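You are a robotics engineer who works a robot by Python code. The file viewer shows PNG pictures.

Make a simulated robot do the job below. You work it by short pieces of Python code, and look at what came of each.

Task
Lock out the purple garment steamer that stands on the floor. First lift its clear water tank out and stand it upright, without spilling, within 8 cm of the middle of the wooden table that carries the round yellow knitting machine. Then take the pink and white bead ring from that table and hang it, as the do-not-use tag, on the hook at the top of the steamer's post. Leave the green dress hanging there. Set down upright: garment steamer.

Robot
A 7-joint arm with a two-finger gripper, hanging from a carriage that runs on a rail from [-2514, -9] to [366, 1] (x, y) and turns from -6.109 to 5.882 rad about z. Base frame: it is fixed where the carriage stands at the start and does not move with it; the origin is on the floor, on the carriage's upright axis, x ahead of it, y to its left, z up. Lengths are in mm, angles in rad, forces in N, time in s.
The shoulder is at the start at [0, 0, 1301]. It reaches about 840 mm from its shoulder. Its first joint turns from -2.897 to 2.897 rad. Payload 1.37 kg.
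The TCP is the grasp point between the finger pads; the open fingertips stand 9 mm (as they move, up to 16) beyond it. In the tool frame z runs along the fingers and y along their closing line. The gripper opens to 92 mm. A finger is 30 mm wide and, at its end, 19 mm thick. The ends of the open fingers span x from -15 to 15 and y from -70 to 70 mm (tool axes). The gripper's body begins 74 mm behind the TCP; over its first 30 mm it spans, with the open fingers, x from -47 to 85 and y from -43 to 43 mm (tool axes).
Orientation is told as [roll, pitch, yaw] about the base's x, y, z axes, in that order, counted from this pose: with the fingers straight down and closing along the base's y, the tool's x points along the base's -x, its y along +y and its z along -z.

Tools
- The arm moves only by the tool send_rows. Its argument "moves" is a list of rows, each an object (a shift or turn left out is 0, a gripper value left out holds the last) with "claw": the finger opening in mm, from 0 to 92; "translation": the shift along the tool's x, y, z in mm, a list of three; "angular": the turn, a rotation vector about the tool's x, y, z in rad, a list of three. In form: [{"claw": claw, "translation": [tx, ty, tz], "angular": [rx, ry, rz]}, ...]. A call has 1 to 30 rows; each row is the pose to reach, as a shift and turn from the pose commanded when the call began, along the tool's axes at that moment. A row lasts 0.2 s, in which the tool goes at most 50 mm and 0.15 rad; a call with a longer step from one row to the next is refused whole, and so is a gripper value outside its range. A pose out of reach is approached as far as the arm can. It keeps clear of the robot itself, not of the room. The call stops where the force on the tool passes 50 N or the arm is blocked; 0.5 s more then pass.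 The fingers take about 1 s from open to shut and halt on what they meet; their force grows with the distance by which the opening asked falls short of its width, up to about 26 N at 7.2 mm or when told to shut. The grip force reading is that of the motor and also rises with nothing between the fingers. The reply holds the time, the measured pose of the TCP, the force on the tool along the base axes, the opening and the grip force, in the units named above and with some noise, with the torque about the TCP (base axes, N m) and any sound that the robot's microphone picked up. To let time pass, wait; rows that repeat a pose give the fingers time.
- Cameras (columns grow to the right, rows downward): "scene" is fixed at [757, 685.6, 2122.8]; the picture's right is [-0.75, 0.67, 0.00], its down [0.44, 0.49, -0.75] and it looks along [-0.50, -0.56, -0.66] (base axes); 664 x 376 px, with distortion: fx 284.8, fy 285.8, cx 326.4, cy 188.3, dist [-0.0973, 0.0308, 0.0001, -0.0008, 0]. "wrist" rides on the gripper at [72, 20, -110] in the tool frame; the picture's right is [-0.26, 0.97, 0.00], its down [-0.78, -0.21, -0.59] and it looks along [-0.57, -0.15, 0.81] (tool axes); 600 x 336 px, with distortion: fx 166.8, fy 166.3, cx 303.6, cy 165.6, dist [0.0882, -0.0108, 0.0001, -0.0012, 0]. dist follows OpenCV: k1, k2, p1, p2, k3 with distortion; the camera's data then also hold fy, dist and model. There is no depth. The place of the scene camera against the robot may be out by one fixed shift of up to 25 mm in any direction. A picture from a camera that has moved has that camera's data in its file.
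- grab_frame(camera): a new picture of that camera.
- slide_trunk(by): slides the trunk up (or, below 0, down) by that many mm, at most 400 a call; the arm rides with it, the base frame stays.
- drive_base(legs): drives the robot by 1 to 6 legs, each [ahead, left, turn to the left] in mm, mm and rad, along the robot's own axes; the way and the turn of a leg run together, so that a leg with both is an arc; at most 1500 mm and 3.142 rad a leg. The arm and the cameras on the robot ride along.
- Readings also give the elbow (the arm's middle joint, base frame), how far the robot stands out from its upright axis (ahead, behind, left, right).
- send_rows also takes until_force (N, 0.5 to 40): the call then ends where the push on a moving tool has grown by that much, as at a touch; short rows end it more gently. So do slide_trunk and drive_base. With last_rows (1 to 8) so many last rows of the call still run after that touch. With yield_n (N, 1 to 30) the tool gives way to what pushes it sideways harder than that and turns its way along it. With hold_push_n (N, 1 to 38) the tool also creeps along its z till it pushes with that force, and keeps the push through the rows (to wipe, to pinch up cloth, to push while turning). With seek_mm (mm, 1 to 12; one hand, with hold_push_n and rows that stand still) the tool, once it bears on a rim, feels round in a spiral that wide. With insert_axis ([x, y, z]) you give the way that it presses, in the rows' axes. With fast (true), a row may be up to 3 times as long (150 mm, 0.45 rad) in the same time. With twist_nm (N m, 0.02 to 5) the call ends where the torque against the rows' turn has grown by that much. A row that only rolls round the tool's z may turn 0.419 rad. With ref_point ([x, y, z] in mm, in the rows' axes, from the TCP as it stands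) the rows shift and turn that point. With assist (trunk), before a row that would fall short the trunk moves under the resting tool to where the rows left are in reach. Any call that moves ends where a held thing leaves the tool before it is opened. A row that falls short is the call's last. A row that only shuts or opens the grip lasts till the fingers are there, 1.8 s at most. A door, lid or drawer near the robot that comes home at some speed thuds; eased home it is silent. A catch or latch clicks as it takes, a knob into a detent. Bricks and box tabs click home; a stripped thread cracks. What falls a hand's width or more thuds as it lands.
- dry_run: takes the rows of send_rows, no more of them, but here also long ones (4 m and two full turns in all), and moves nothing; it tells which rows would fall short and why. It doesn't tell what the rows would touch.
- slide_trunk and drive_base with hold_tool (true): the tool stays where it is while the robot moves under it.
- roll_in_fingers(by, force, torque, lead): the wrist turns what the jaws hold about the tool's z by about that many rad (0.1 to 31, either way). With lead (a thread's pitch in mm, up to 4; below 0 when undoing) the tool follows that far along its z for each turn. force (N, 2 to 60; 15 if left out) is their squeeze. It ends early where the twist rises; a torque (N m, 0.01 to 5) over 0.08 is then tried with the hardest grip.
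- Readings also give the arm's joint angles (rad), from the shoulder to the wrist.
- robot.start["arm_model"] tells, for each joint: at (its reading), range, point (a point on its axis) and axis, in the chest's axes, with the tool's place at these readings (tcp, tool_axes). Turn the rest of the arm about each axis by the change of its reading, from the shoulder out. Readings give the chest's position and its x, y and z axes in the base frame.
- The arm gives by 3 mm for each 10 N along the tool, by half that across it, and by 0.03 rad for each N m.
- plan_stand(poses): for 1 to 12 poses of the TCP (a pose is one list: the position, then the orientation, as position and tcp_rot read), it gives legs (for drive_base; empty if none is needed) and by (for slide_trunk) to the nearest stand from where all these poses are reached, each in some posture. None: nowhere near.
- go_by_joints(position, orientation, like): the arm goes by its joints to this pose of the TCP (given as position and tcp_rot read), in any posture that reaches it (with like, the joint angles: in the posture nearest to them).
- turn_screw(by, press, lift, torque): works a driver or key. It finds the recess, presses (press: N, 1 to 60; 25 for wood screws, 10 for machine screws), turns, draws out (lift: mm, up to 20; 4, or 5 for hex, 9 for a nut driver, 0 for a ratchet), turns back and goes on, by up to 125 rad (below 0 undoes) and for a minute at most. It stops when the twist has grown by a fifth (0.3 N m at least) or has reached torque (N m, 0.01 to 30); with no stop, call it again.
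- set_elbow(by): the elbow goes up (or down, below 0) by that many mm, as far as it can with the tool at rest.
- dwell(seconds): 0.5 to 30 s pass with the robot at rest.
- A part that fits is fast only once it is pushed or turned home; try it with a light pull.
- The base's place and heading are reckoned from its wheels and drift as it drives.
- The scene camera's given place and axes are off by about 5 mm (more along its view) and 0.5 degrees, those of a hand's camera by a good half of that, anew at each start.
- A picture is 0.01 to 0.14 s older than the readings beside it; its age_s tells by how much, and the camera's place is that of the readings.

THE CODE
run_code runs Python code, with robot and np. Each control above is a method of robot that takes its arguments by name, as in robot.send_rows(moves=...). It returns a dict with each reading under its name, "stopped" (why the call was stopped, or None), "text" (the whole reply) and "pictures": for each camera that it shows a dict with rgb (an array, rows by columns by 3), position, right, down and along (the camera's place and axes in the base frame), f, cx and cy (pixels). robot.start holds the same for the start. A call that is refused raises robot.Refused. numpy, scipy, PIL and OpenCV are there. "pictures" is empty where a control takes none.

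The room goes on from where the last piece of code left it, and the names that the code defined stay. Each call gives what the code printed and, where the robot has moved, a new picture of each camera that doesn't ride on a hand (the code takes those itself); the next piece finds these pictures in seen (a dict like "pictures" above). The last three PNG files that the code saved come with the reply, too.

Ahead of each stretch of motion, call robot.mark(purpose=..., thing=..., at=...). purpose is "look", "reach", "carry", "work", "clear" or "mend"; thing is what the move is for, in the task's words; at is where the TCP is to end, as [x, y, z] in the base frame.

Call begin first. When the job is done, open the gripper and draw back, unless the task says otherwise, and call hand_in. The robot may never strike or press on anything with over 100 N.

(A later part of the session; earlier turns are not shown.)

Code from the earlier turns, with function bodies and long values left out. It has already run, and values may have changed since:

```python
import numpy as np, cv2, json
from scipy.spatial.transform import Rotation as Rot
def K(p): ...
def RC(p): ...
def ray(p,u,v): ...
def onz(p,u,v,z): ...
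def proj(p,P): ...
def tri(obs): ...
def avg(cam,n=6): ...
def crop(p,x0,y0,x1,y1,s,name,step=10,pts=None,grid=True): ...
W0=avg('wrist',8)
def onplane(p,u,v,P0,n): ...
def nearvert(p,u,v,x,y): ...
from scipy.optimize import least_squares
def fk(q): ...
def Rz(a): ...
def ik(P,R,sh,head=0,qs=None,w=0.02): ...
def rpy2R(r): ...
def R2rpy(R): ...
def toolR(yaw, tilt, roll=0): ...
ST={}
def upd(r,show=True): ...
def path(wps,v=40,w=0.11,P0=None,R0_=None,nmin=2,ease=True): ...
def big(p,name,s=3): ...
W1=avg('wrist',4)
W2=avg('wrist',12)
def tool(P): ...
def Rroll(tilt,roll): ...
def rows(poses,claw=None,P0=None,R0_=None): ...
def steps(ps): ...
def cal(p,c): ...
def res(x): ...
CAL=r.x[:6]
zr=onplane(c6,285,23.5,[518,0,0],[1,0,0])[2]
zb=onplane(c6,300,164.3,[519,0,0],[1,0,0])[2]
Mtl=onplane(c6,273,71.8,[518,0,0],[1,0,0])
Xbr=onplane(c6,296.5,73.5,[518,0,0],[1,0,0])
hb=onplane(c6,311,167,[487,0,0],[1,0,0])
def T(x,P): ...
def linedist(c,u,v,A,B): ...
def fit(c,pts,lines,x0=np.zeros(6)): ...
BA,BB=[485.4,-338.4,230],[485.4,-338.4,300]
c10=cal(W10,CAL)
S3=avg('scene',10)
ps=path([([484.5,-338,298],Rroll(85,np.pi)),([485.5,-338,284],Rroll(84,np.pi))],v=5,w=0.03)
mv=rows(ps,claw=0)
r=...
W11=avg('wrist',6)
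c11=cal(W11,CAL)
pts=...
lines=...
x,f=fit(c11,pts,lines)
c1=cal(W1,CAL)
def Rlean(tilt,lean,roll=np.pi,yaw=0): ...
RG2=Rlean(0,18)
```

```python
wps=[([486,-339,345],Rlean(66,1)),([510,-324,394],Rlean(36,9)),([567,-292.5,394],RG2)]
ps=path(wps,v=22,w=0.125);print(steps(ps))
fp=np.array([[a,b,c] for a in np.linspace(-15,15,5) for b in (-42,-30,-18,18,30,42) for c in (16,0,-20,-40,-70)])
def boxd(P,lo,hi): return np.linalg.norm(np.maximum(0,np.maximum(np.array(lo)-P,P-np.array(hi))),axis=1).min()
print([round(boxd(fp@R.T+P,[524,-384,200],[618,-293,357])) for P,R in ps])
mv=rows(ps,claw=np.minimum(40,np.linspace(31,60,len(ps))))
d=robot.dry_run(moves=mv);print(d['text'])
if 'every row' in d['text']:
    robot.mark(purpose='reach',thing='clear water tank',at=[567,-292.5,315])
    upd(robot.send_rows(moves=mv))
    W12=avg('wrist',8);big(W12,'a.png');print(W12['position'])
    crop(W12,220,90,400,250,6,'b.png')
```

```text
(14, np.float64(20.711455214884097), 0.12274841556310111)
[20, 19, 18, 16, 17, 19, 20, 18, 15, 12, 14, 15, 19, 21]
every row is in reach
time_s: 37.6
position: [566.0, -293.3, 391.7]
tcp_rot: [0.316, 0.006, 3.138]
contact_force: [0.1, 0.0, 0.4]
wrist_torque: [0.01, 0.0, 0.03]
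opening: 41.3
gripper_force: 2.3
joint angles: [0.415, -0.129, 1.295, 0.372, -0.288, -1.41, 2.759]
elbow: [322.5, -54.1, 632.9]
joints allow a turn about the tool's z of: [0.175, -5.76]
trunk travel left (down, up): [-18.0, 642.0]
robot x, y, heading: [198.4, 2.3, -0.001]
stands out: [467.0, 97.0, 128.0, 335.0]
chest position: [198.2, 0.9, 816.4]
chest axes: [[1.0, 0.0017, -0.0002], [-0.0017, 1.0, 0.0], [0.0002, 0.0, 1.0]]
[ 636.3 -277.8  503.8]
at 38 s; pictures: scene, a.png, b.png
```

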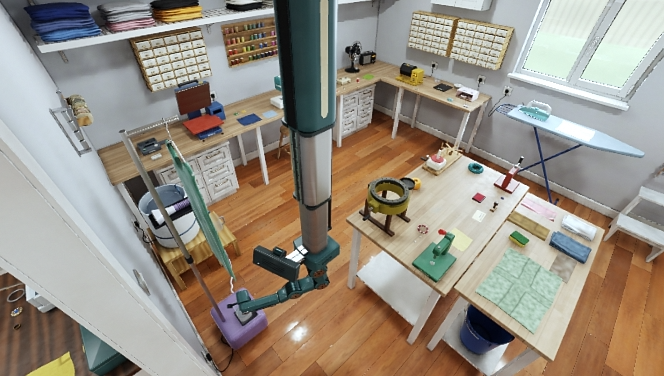

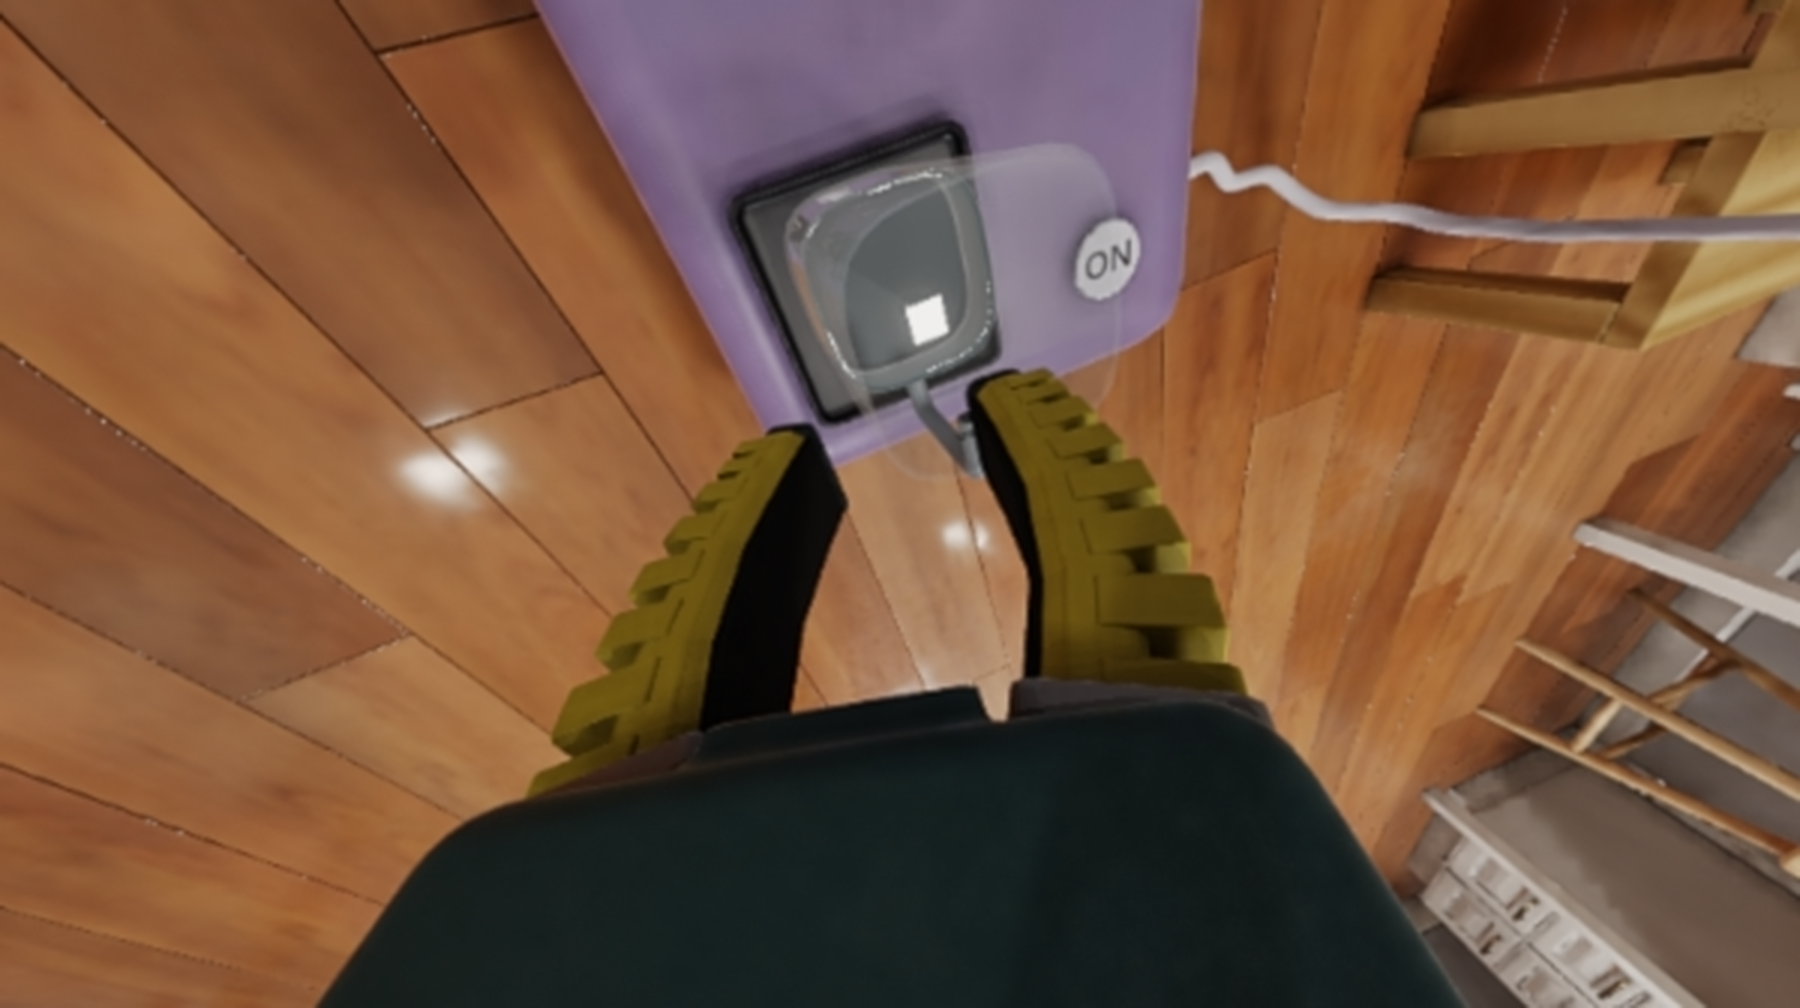

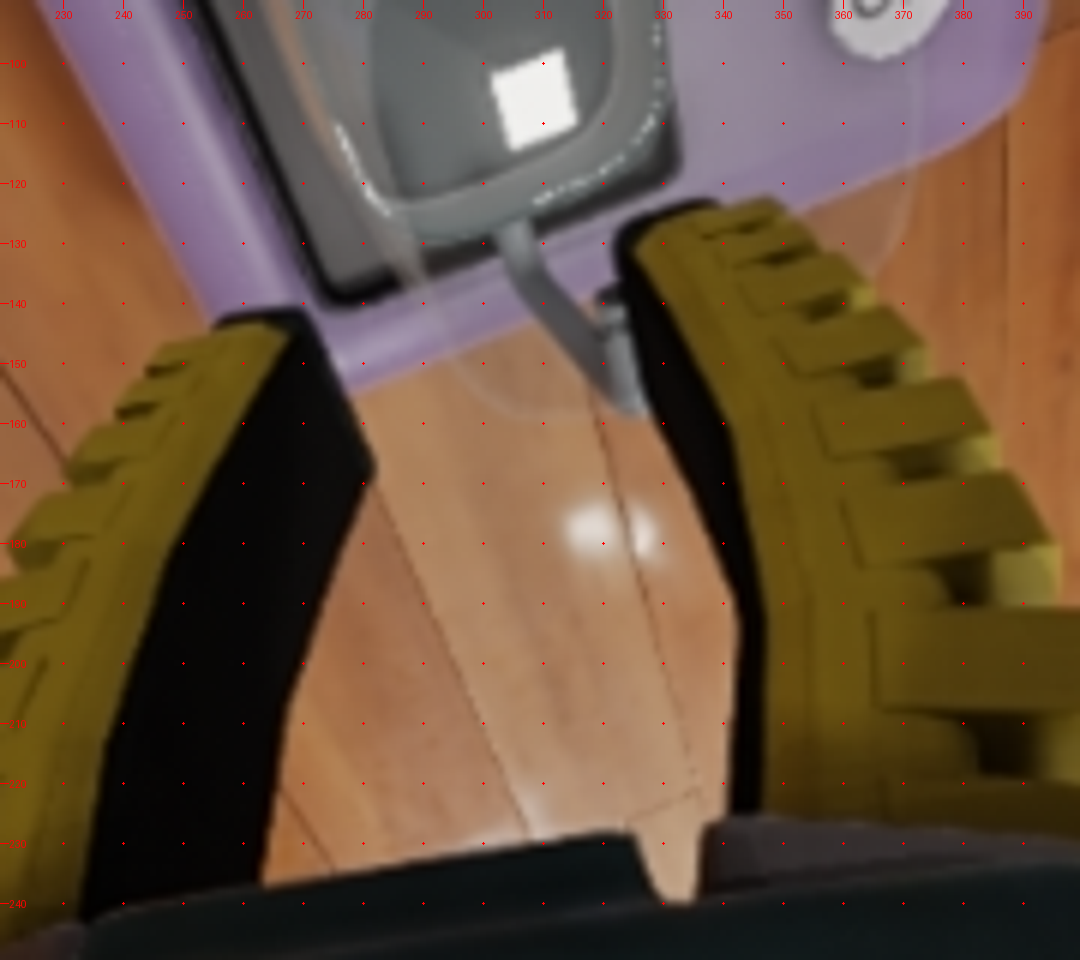

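```python
c12=cal(W12,CAL)
crop(W12,235,30,390,170,7,'a.png')
print('knob',proj(c12,[533.1,-479.55,203]))
for n,uv in [('+y',(264,92)),('+y',(275,113)),('+y',(287,137)),('near',(316,158.5)),('-y',(373,100)),('-y',(371,65)),('far',(330,51)),('far',(300,57.5))]:
    print(n,onz(c12,*uv,355))
print('handle',onz(c12,322.5,150,312))
```

```text
knob [[368.282  89.015]]
+y [ 612.076 -286.894  355.   ]
+y [ 594.286 -289.08   355.   ]
+y [ 569.892 -291.604  355.   ]
near [ 534.41  -313.143  355.   ]
-y [ 572.178 -383.284  355.   ]
-y [ 602.296 -381.739  355.   ]
far [ 622.579 -346.585  355.   ]
far [ 625.41  -321.994  355.   ]
handle [ 514.594 -334.757  312.   ]
at 38 s; pictures: a.png
```

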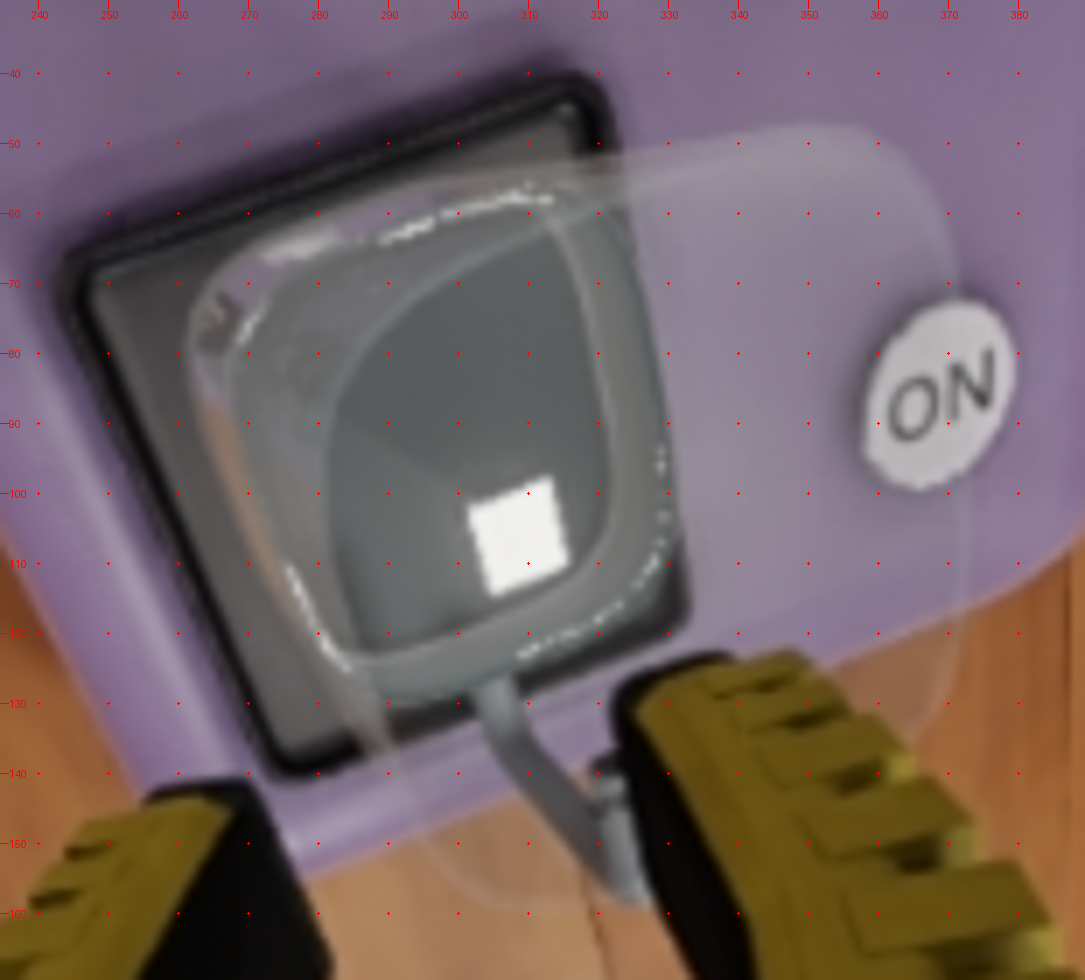

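```python
RG2=Rlean(0,18,yaw=np.radians(2.5))
G=np.array([575,-291.3,315.])
ps=path([([574,-291.5,368],RG2),(G,RG2)],v=16,w=0.05);mv=rows(ps,claw=40)
robot.mark(purpose='reach',thing='clear water tank',at=list(G))
r=upd(robot.send_rows(moves=mv),False);print(r['position'],r['contact_force'],r['stopped'])
if np.linalg.norm(r['contact_force'])<3:
    r=upd(robot.send_rows(moves=[{'claw':0},{'claw':0}]))
W13=avg('wrist',8);big(W13,'a.png')
```

```text
[574.1, -288.4, 316.0] [0.0, 0.9, 0.4] None
time_s: 40.5
position: [575.9, -289.1, 318.5]
tcp_rot: [0.306, -0.003, -3.097]
contact_force: [-0.3, 0.0, 3.4]
mean force: [-0.29, -0.14, 1.01]
wrist_torque: [0.12, 0.0, -0.11]
opening: 0.2
gripper_force: 22.7
joint angles: [0.407, 0.007, 1.044, 0.291, -0.295, -1.222, 2.777]
elbow: [338.3, -58.1, 614.3]
joints allow a turn about the tool's z of: [0.175, -5.76]
trunk travel left (down, up): [-18.0, 642.0]
robot x, y, heading: [198.4, 2.3, -0.001]
stands out: [476.0, 94.0, 128.0, 318.0]
chest position: [198.3, 0.8, 816.4]
chest axes: [[1.0, 0.0017, 0.0], [-0.0017, 1.0, -0.0001], [0.0, 0.0001, 1.0]]
at 41 s; pictures: scene, a.png
```

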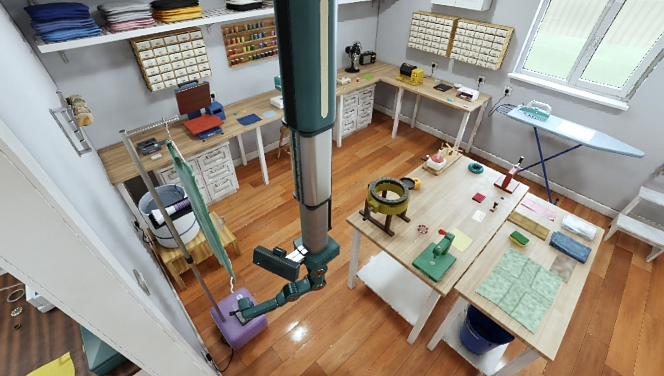

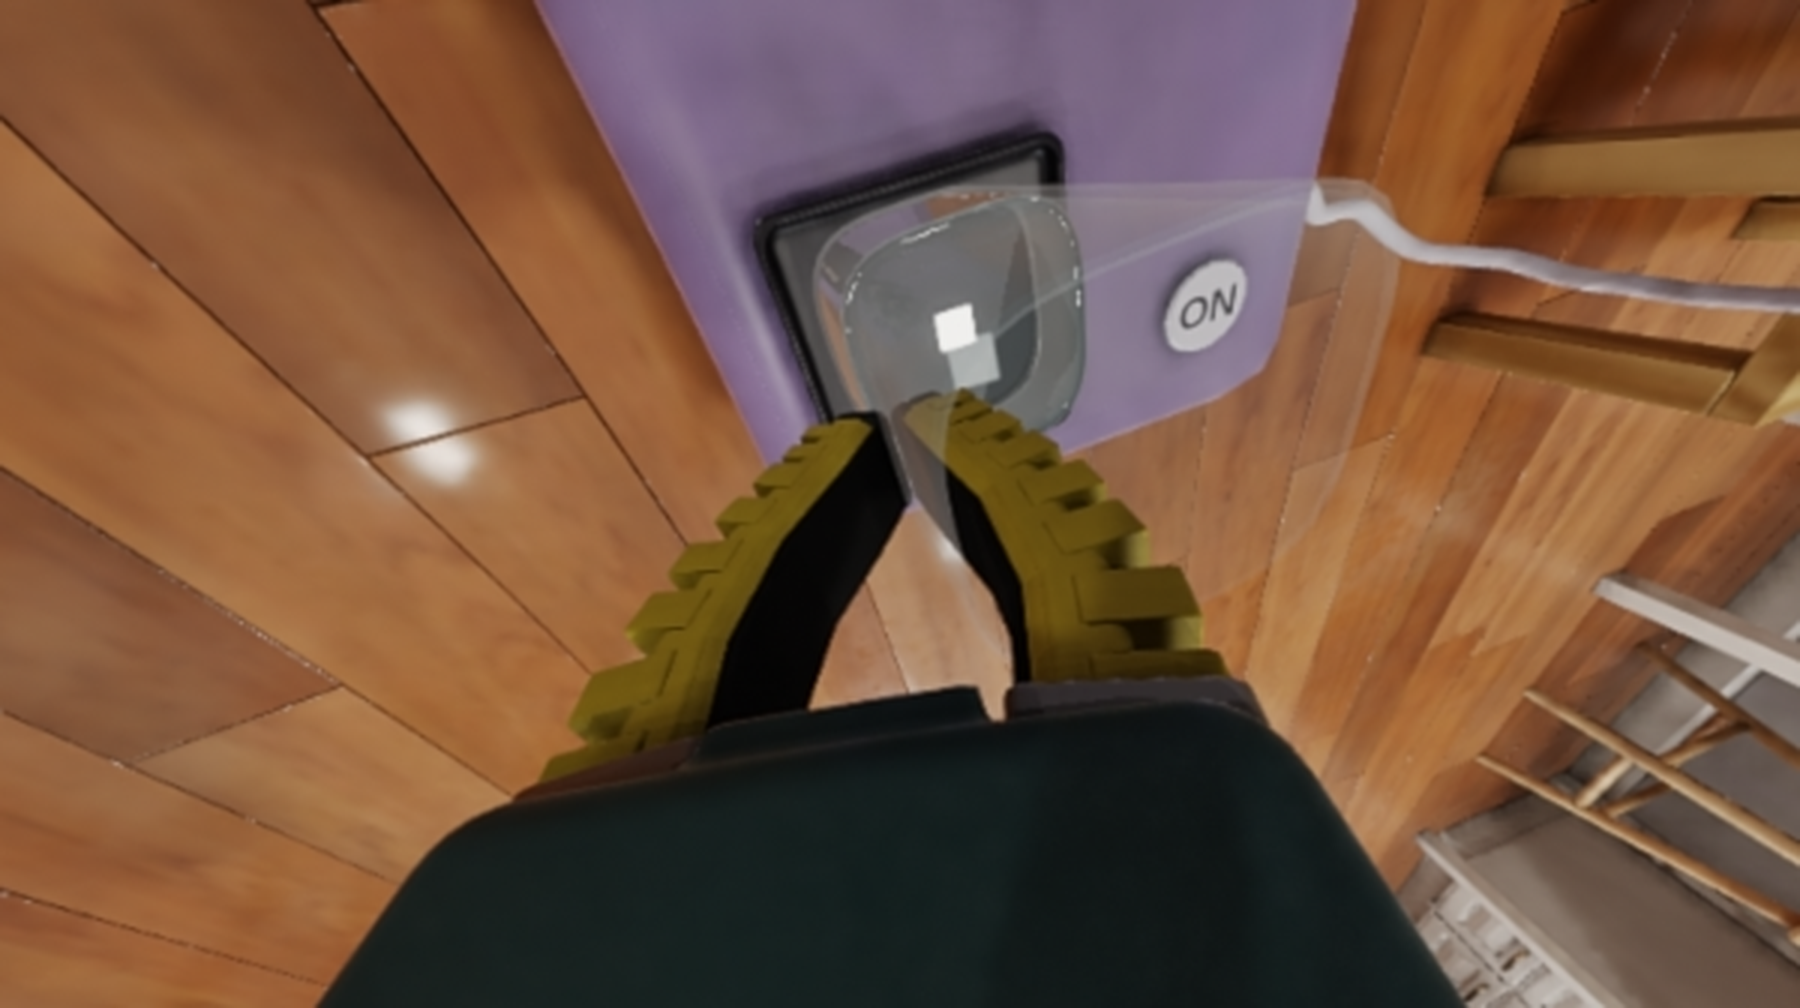

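```python
tgt=ST['P']+[0,0,25];RG2m=ST['R'].copy()
ps=path([(tgt,RG2m)],v=5);mv=rows(ps,claw=0)
robot.mark(purpose='carry',thing='clear water tank',at=list(tgt))
r=upd(robot.send_rows(moves=mv))
W14=avg('wrist',8);big(W14,'a.png')
S4=avg('scene',8);crop(S4,222,280,268,330,20,'c.png',step=5)
```

```text
time_s: 42.2
position: [574.3, -288.4, 340.8]
tcp_rot: [0.307, -0.003, -3.095]
contact_force: [-0.3, -1.1, -4.9]
wrist_torque: [0.19, -0.03, 0.04]
opening: 0.2
gripper_force: 22.5
joint angles: [0.403, -0.045, 1.124, 0.33, -0.29, -1.286, 2.758]
elbow: [335.0, -56.6, 619.2]
joints allow a turn about the tool's z of: [0.175, -5.76]
trunk travel left (down, up): [-18.0, 642.0]
robot x, y, heading: [198.4, 2.3, -0.001]
stands out: [474.0, 94.0, 128.0, 315.0]
chest position: [198.1, 1.2, 816.4]
chest axes: [[1.0, 0.0017, -0.0002], [-0.0017, 1.0, 0.0002], [0.0002, -0.0002, 1.0]]
at 42 s; pictures: scene, a.png, c.png
```

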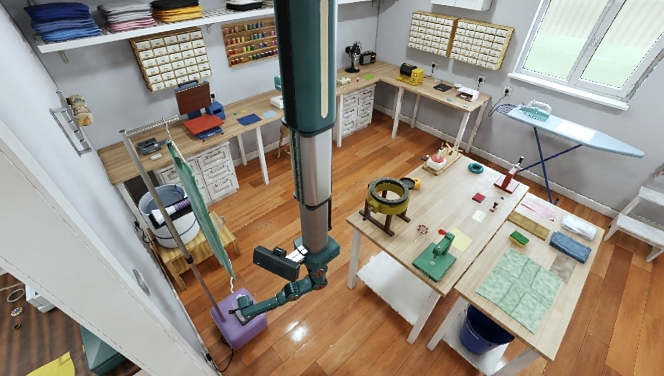

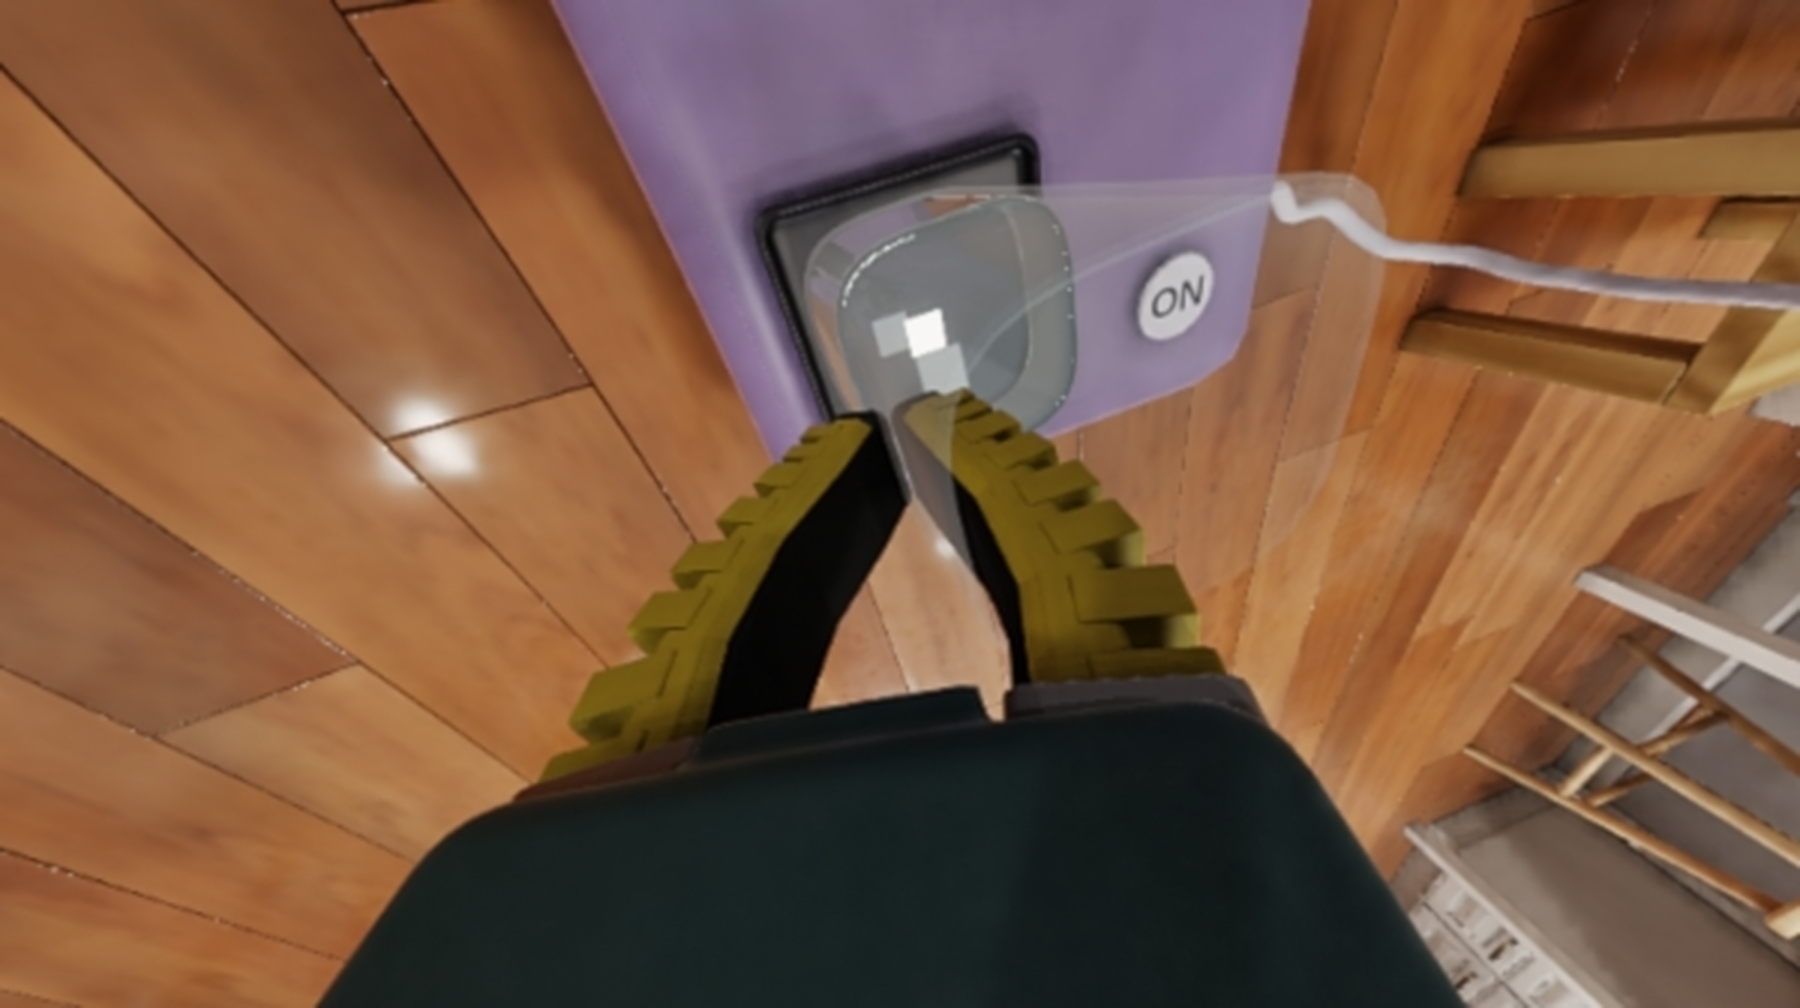

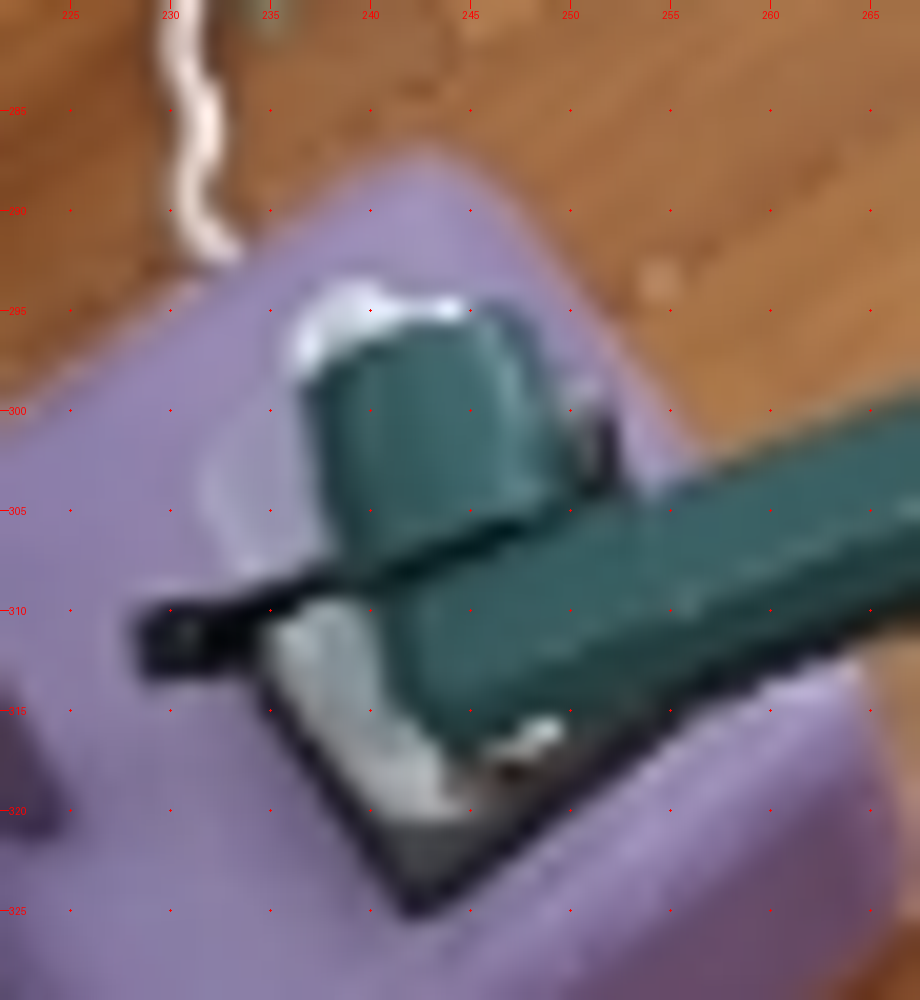

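```python
crop(S4,335,130,545,310,6,'a.png')
crop(S4,335,195,385,300,10,'b.png',step=5)
crop(W0,530,90,600,170,12,'c.png',step=5)
```

```text
at 42 s; pictures: a.png, b.png, c.png
```

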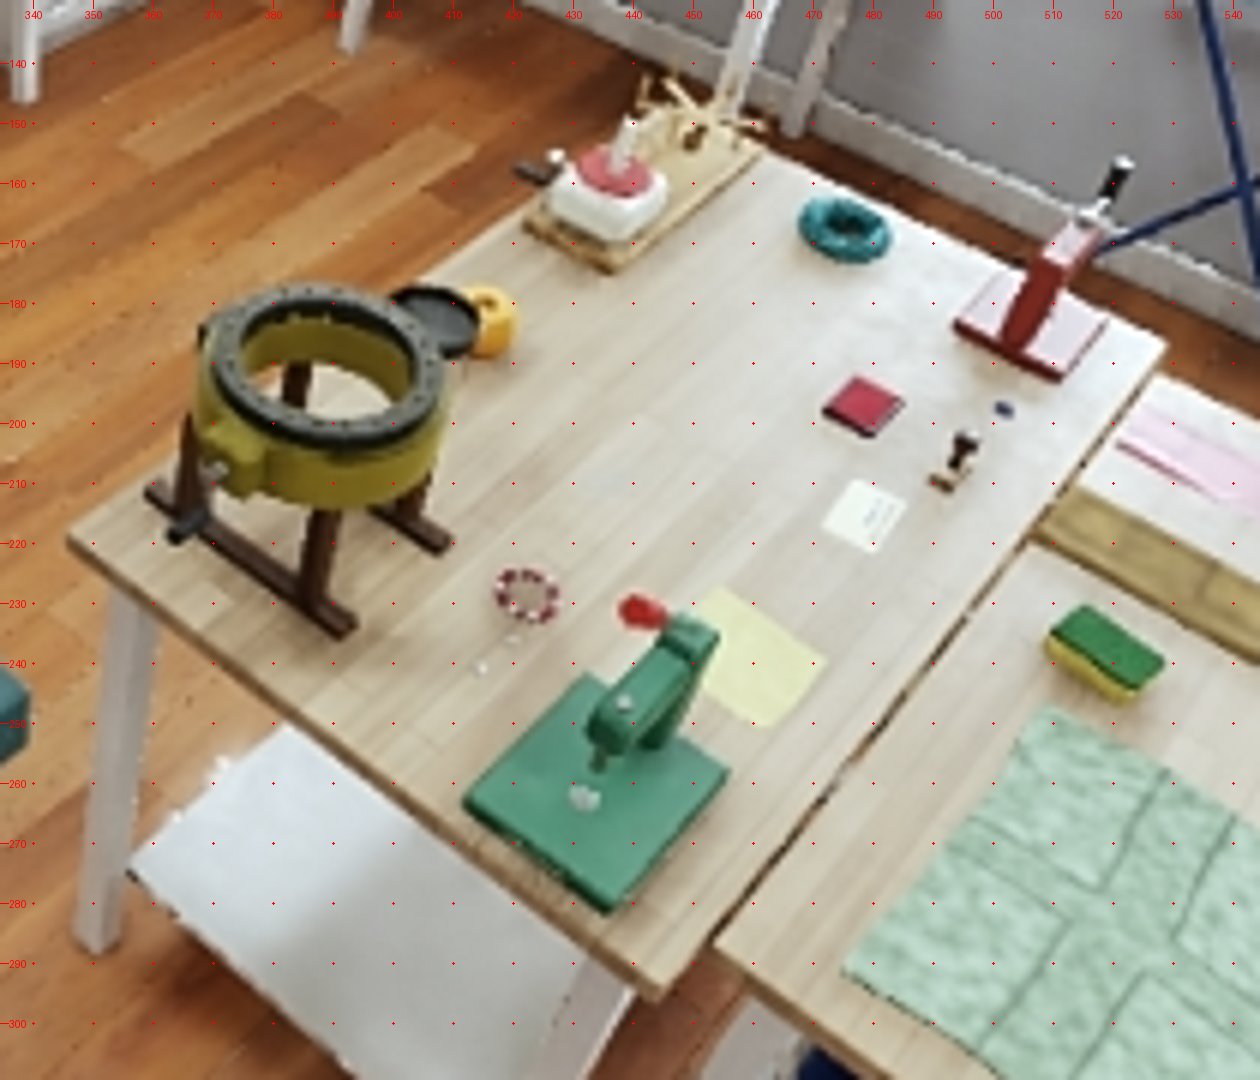

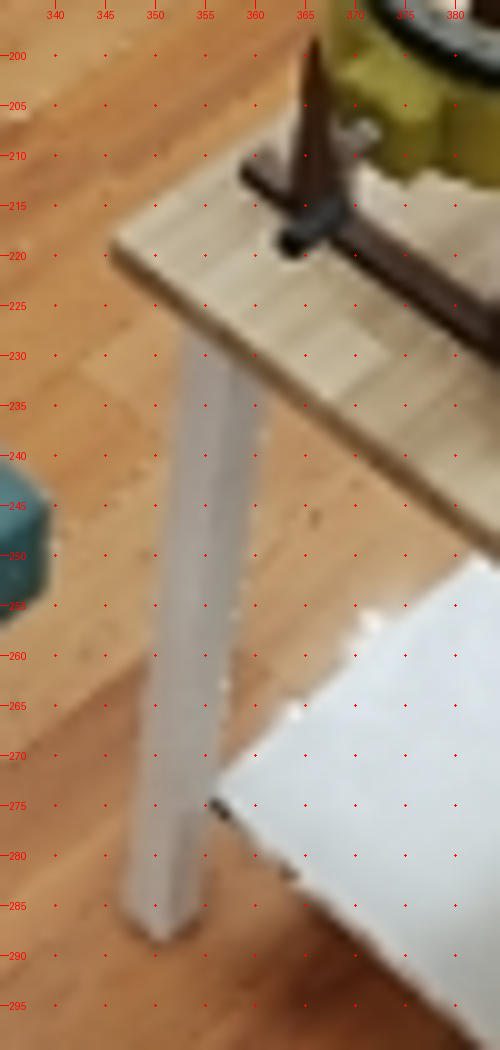

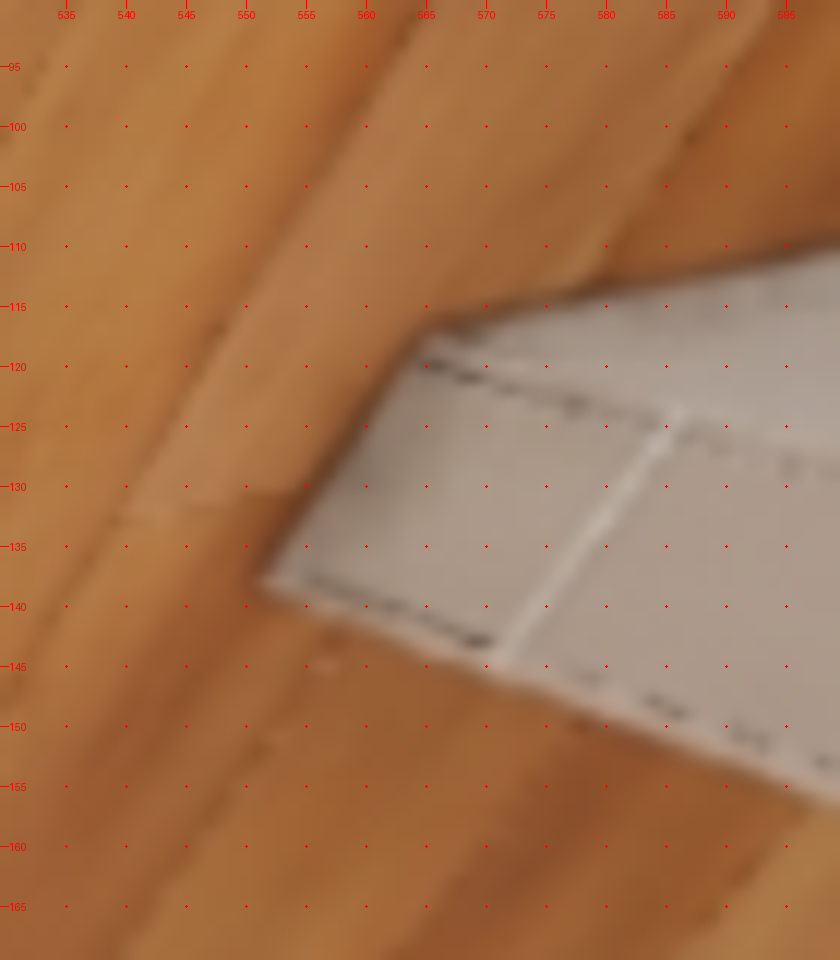

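```python
cw=[cal(w,CAL) for w in (W0,W1,W2)]
kp=[(np.array([533.1,-479.55,203]),(239.1,296.5))]
for a,b in [([(332.4,134.3),(325.8,100.3),(344,146.8)],(257.7,313.8)),([(335.7,152),(330,123),(349.2,179.5)],(242.2,325.8))]:
    X,e=tri([(c,*uv) for c,uv in zip(cw,a)]);print(X,e);kp.append((X,b))
def scal(p,c):
    q=cal(p,np.r_[c[:3],0,0,0]);q['position']=np.array(p['position'])+c[3:6];return q
def res(c): return np.concatenate([c[:3]/0.006,c[3:]/15]+[(proj(scal(S4,c),P)[0]-uv)/0.5 for P,uv in kp])
SC=least_squares(res,np.zeros(6),x_scale=[.01]*3+[10]*3).x;print(SC)
sc=scal(S4,SC)
print('legs',onz(sc,350.5,286,0),onz(sc,411,340,0))
for z in (780,830,880):
    c=[onz(sc,*uv,z) for uv in [(345.5,218.3),(444,294),(529,187)]]
    print(z,np.round(c),((c[0]+c[2])/2).round(),'ring',onz(sc,422.3,228.7,z+6).round())
ZT=830
for n,uv in [('km foot',(359,211)),('km foot',(392,235)),('km foot',(408,221)),('ball',(416,186)),('winder',(422,167)),('winder',(436,175)),('winder',(461,155)),('pad',(478,198)),('card',(478,215)),('paper',(454,228)),('press',(432,242)),('press',(456,258)),('press',(412,263))]:
    print(n,onz(sc,*uv,ZT).round())
kc=(onz(sc,359,211,ZT)+onz(sc,408,221,ZT))/2;print('km centre',kc,'top',nearvert(sc,388,190,kc[0],kc[1]))
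for cx in (-1050,-950,-850):
    for zt in (1100,946):
        P=np.array([-730,220,zt]);h=np.arctan2(P[1],P[0]-cx);yaw=h+np.radians(50)
        R=Rlean(0,18,yaw=yaw);Pt=P+Rz(yaw)@[0,43,0]
        q,e,pp=ik(Pt,R,[cx,0,1458],qs=[-.6,-.2,1,.6,-.2,-1.5,2.6]);print(cx,zt,np.degrees(yaw).round(),q,round(e,1),pp[[2,3]].round().tolist())
```

```text
[ 501.202 -277.717  211.098] [0.4, 1.0, 1.3]
[ 624.627 -277.162  213.575] [0.7, 0.8, 1.4]
[ -0.002  -0.004   0.001 -15.579  -1.402  -1.963]
legs [-223.865  -80.708    0.   ] [-236.748  520.536    0.   ]
780 [[ -186.  -156.   780.]
 [ -190.   561.   780.]
 [-1445.   558.   780.]] [-815.  201.  780.] ring [-475.  231.  786.]
830 [[ -151.  -125.   830.]
 [ -155.   566.   830.]
 [-1363.   562.   830.]] [-757.  219.  830.] ring [-429.  248.  836.]
880 [[ -117.   -93.   880.]
 [ -120.   570.   880.]
 [-1282.   567.   880.]] [-699.  237.  880.] ring [-384.  265.  886.]
km foot [-259. -112.  830.]
km foot [-260.  152.  830.]
km foot [-422.  150.  830.]
ball [-738.   -9.  830.]
winder [-962. -108.  830.]
winder [-957.   19.  830.]
winder [-1351.    16.   830.]
pad [-957.  353.  830.]
card [-802.  428.  830.]
paper [-585.  376.  830.]
press [-391.  342.  830.]
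press [-395.  496.  830.]
press [-187.  347.  830.]
km centre [-340.46    18.879  830.   ] top [-339.638   17.546 1044.874]
-1050 1100 85.0 [-1.023 -0.676  1.326  1.256 -0.287 -1.756  2.615] 0.0 [[-1101.0, -83.0, 1336.0], [-1037.0, 21.0, 1233.0]]
-1050 946 85.0 [-1.023 -0.595  1.096  0.955 -0.291 -1.325  2.742] 0.0 [[-1095.0, -75.0, 1329.0], [-1040.0, 16.0, 1209.0]]
-950 1100 95.0 [-1.34  -0.942  1.221  1.648 -0.307 -1.815  2.732] 0.0 [[-979.0, -123.0, 1366.0], [-961.0, -48.0, 1226.0]]
-950 946 95.0 [-1.34  -0.89   1.083  1.244 -0.306 -1.346  2.879] 0.0 [[-978.0, -118.0, 1360.0], [-963.0, -55.0, 1214.0]]
-850 1100 111.0 [-1.807 -1.118  1.085  1.933 -0.323 -1.842  2.908] 0.0 [[-817.0, -136.0, 1390.0], [-824.0, -107.0, 1233.0]]
-850 946 111.0 [-1.807 -0.415 -0.179  2.193 -0.311 -1.555  3.002] 0.2 [[-835.0, -61.0, 1315.0], [-822.0, -118.0, 1167.0]]
at 42 s; pictures: none, as the robot has not moved
```

```python
robot.mark(purpose='carry',thing='clear water tank',at=[-715,220,946])
r=upd(robot.slide_trunk(by=18),False);print(r['position'],r['contact_force'],r['opening'],r['gripper_force'],r['stopped'])
if r['opening']<3 and r['contact_force'][2]<-3:
    RC1=Rlean(0,19.5,yaw=np.radians(-14))
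    ps=path([([530,-302,400],Rlean(0,19,yaw=np.radians(-2))),([400,-340,470],RC1)],v=22,w=0.05);mv=rows(ps,claw=0)
    d=robot.dry_run(moves=mv);print(steps(ps),d['text'])
    if 'every row' in d['text']:
        r=upd(robot.send_rows(moves=mv))
W15=avg('wrist',6);big(W15,'a.png')
```

```text
[573.1, -288.4, 359.2] [0.0, 0.1, -4.8] 0.2 23.0 None
(12, np.float64(20.9090942322639), 0.02871261652131174) every row is in reach
time_s: 46.1
position: [401.7, -340.7, 469.2]
tcp_rot: [0.343, 0.004, 2.897]
contact_force: [-0.3, -0.1, -4.8]
wrist_torque: [0.22, -0.05, -0.02]
opening: 0.2
gripper_force: 22.7
joint angles: [0.716, -0.651, 1.609, 0.775, -0.304, -1.569, 2.646]
elbow: [239.3, -34.2, 649.9]
joints allow a turn about the tool's z of: [0.349, -5.585]
trunk travel left (down, up): [-36.0, 624.0]
robot x, y, heading: [198.4, 2.3, -0.001]
stands out: [306.0, 155.0, 144.0, 368.0]
chest position: [196.4, 0.2, 834.1]
chest axes: [[1.0, 0.0017, -0.0001], [-0.0017, 1.0, 0.0002], [0.0001, -0.0002, 1.0]]
at 46 s; pictures: scene, a.png
```

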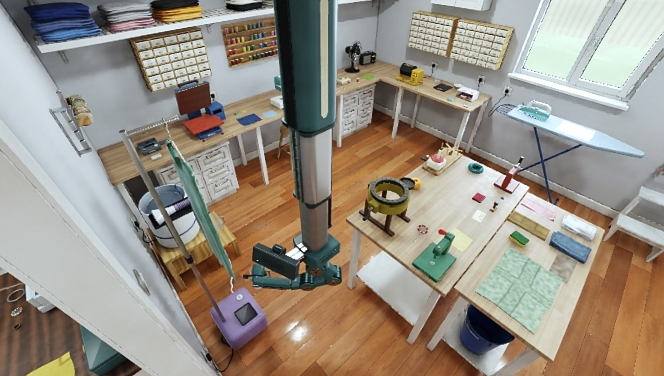

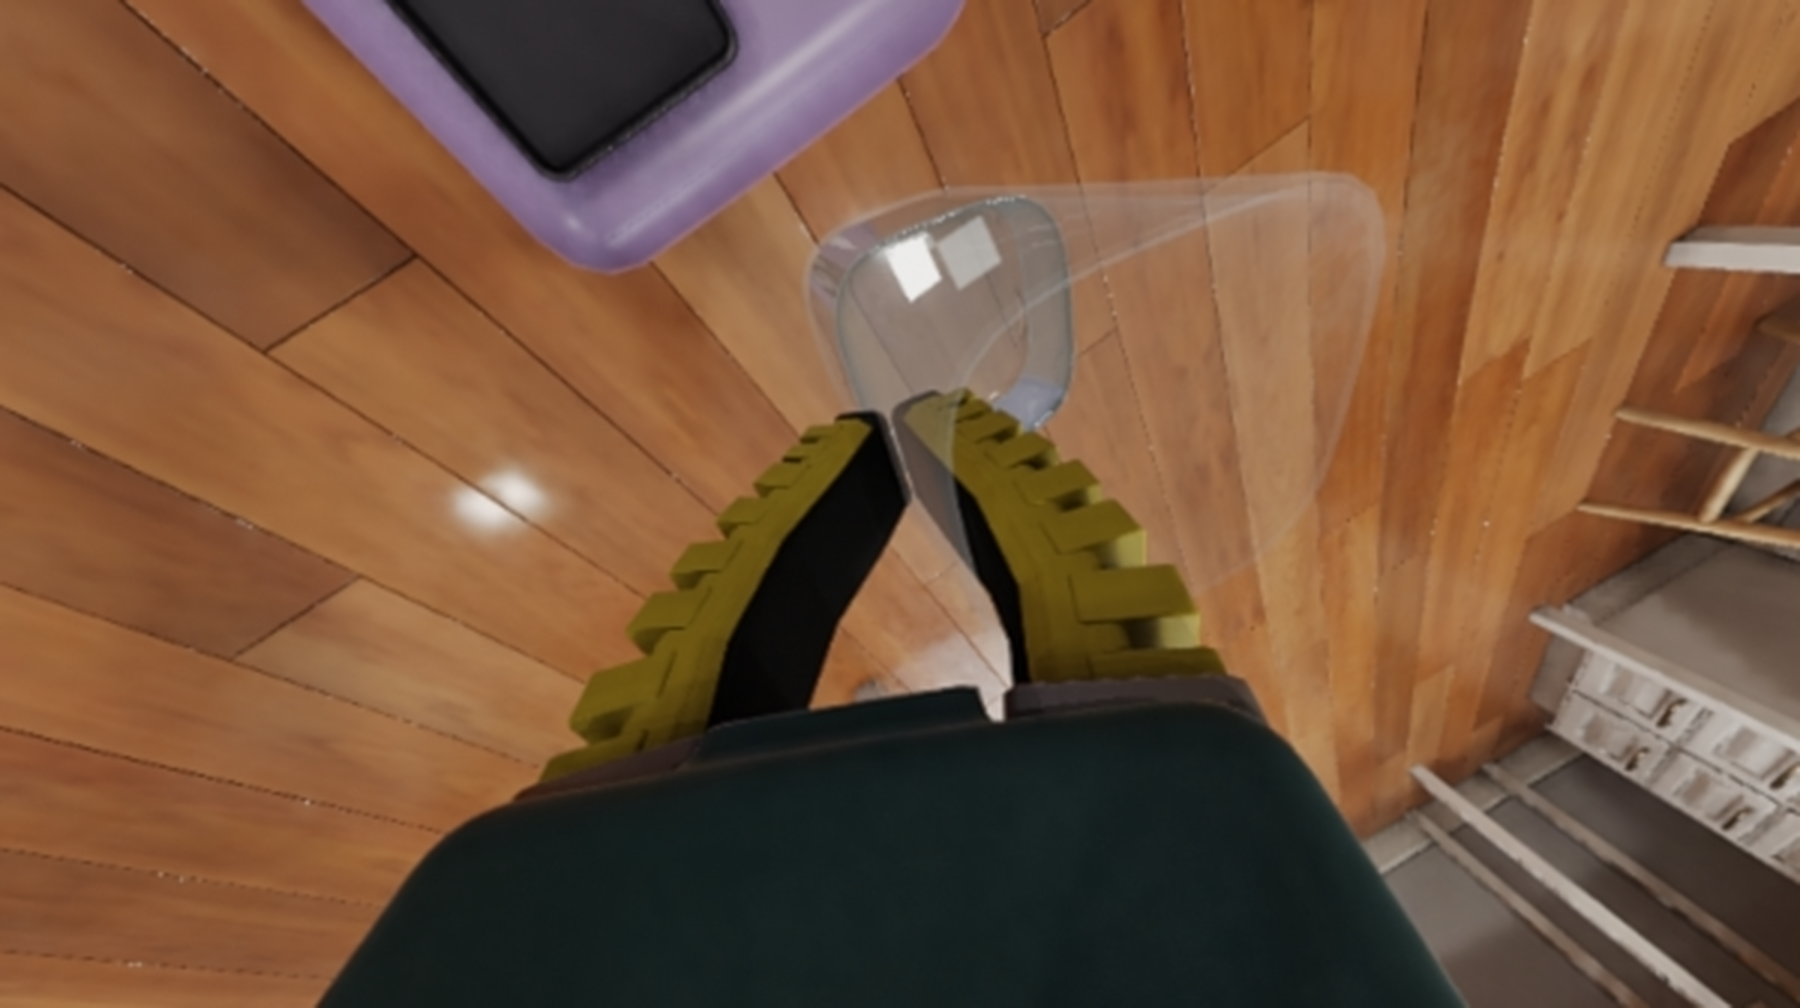

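```python
r=upd(robot.slide_trunk(by=400),False);print(r['position'],r['contact_force'],r['opening'],r['stopped'])
W16=avg('wrist',3)
if not r['stopped']:
    r=upd(robot.slide_trunk(by=220))
W17=avg('wrist',6);big(W17,'a.png')
```

```text
[402.7, -340.0, 868.7] [-0.2, -0.3, -4.4] 0.2 None
time_s: 57.8
position: [401.9, -339.6, 1089.1]
tcp_rot: [0.343, 0.003, 2.899]
contact_force: [0.2, -0.1, -5.4]
wrist_torque: [0.21, -0.05, -0.02]
opening: 0.2
gripper_force: 22.6
joint angles: [0.716, -0.668, 1.66, 0.733, -0.304, -1.564, 2.648]
elbow: [241.3, -30.7, 1271.3]
trunk travel left (down, up): [-653.0, 7.0]
robot x, y, heading: [198.4, 2.3, -0.001]
stands out: [306.0, 156.0, 145.0, 368.0]
chest position: [197.6, 1.2, 1448.6]
chest axes: [[1.0, 0.0017, -0.0001], [-0.0017, 1.0, 0.0002], [0.0001, -0.0002, 1.0]]
at 58 s; pictures: scene, a.png
```

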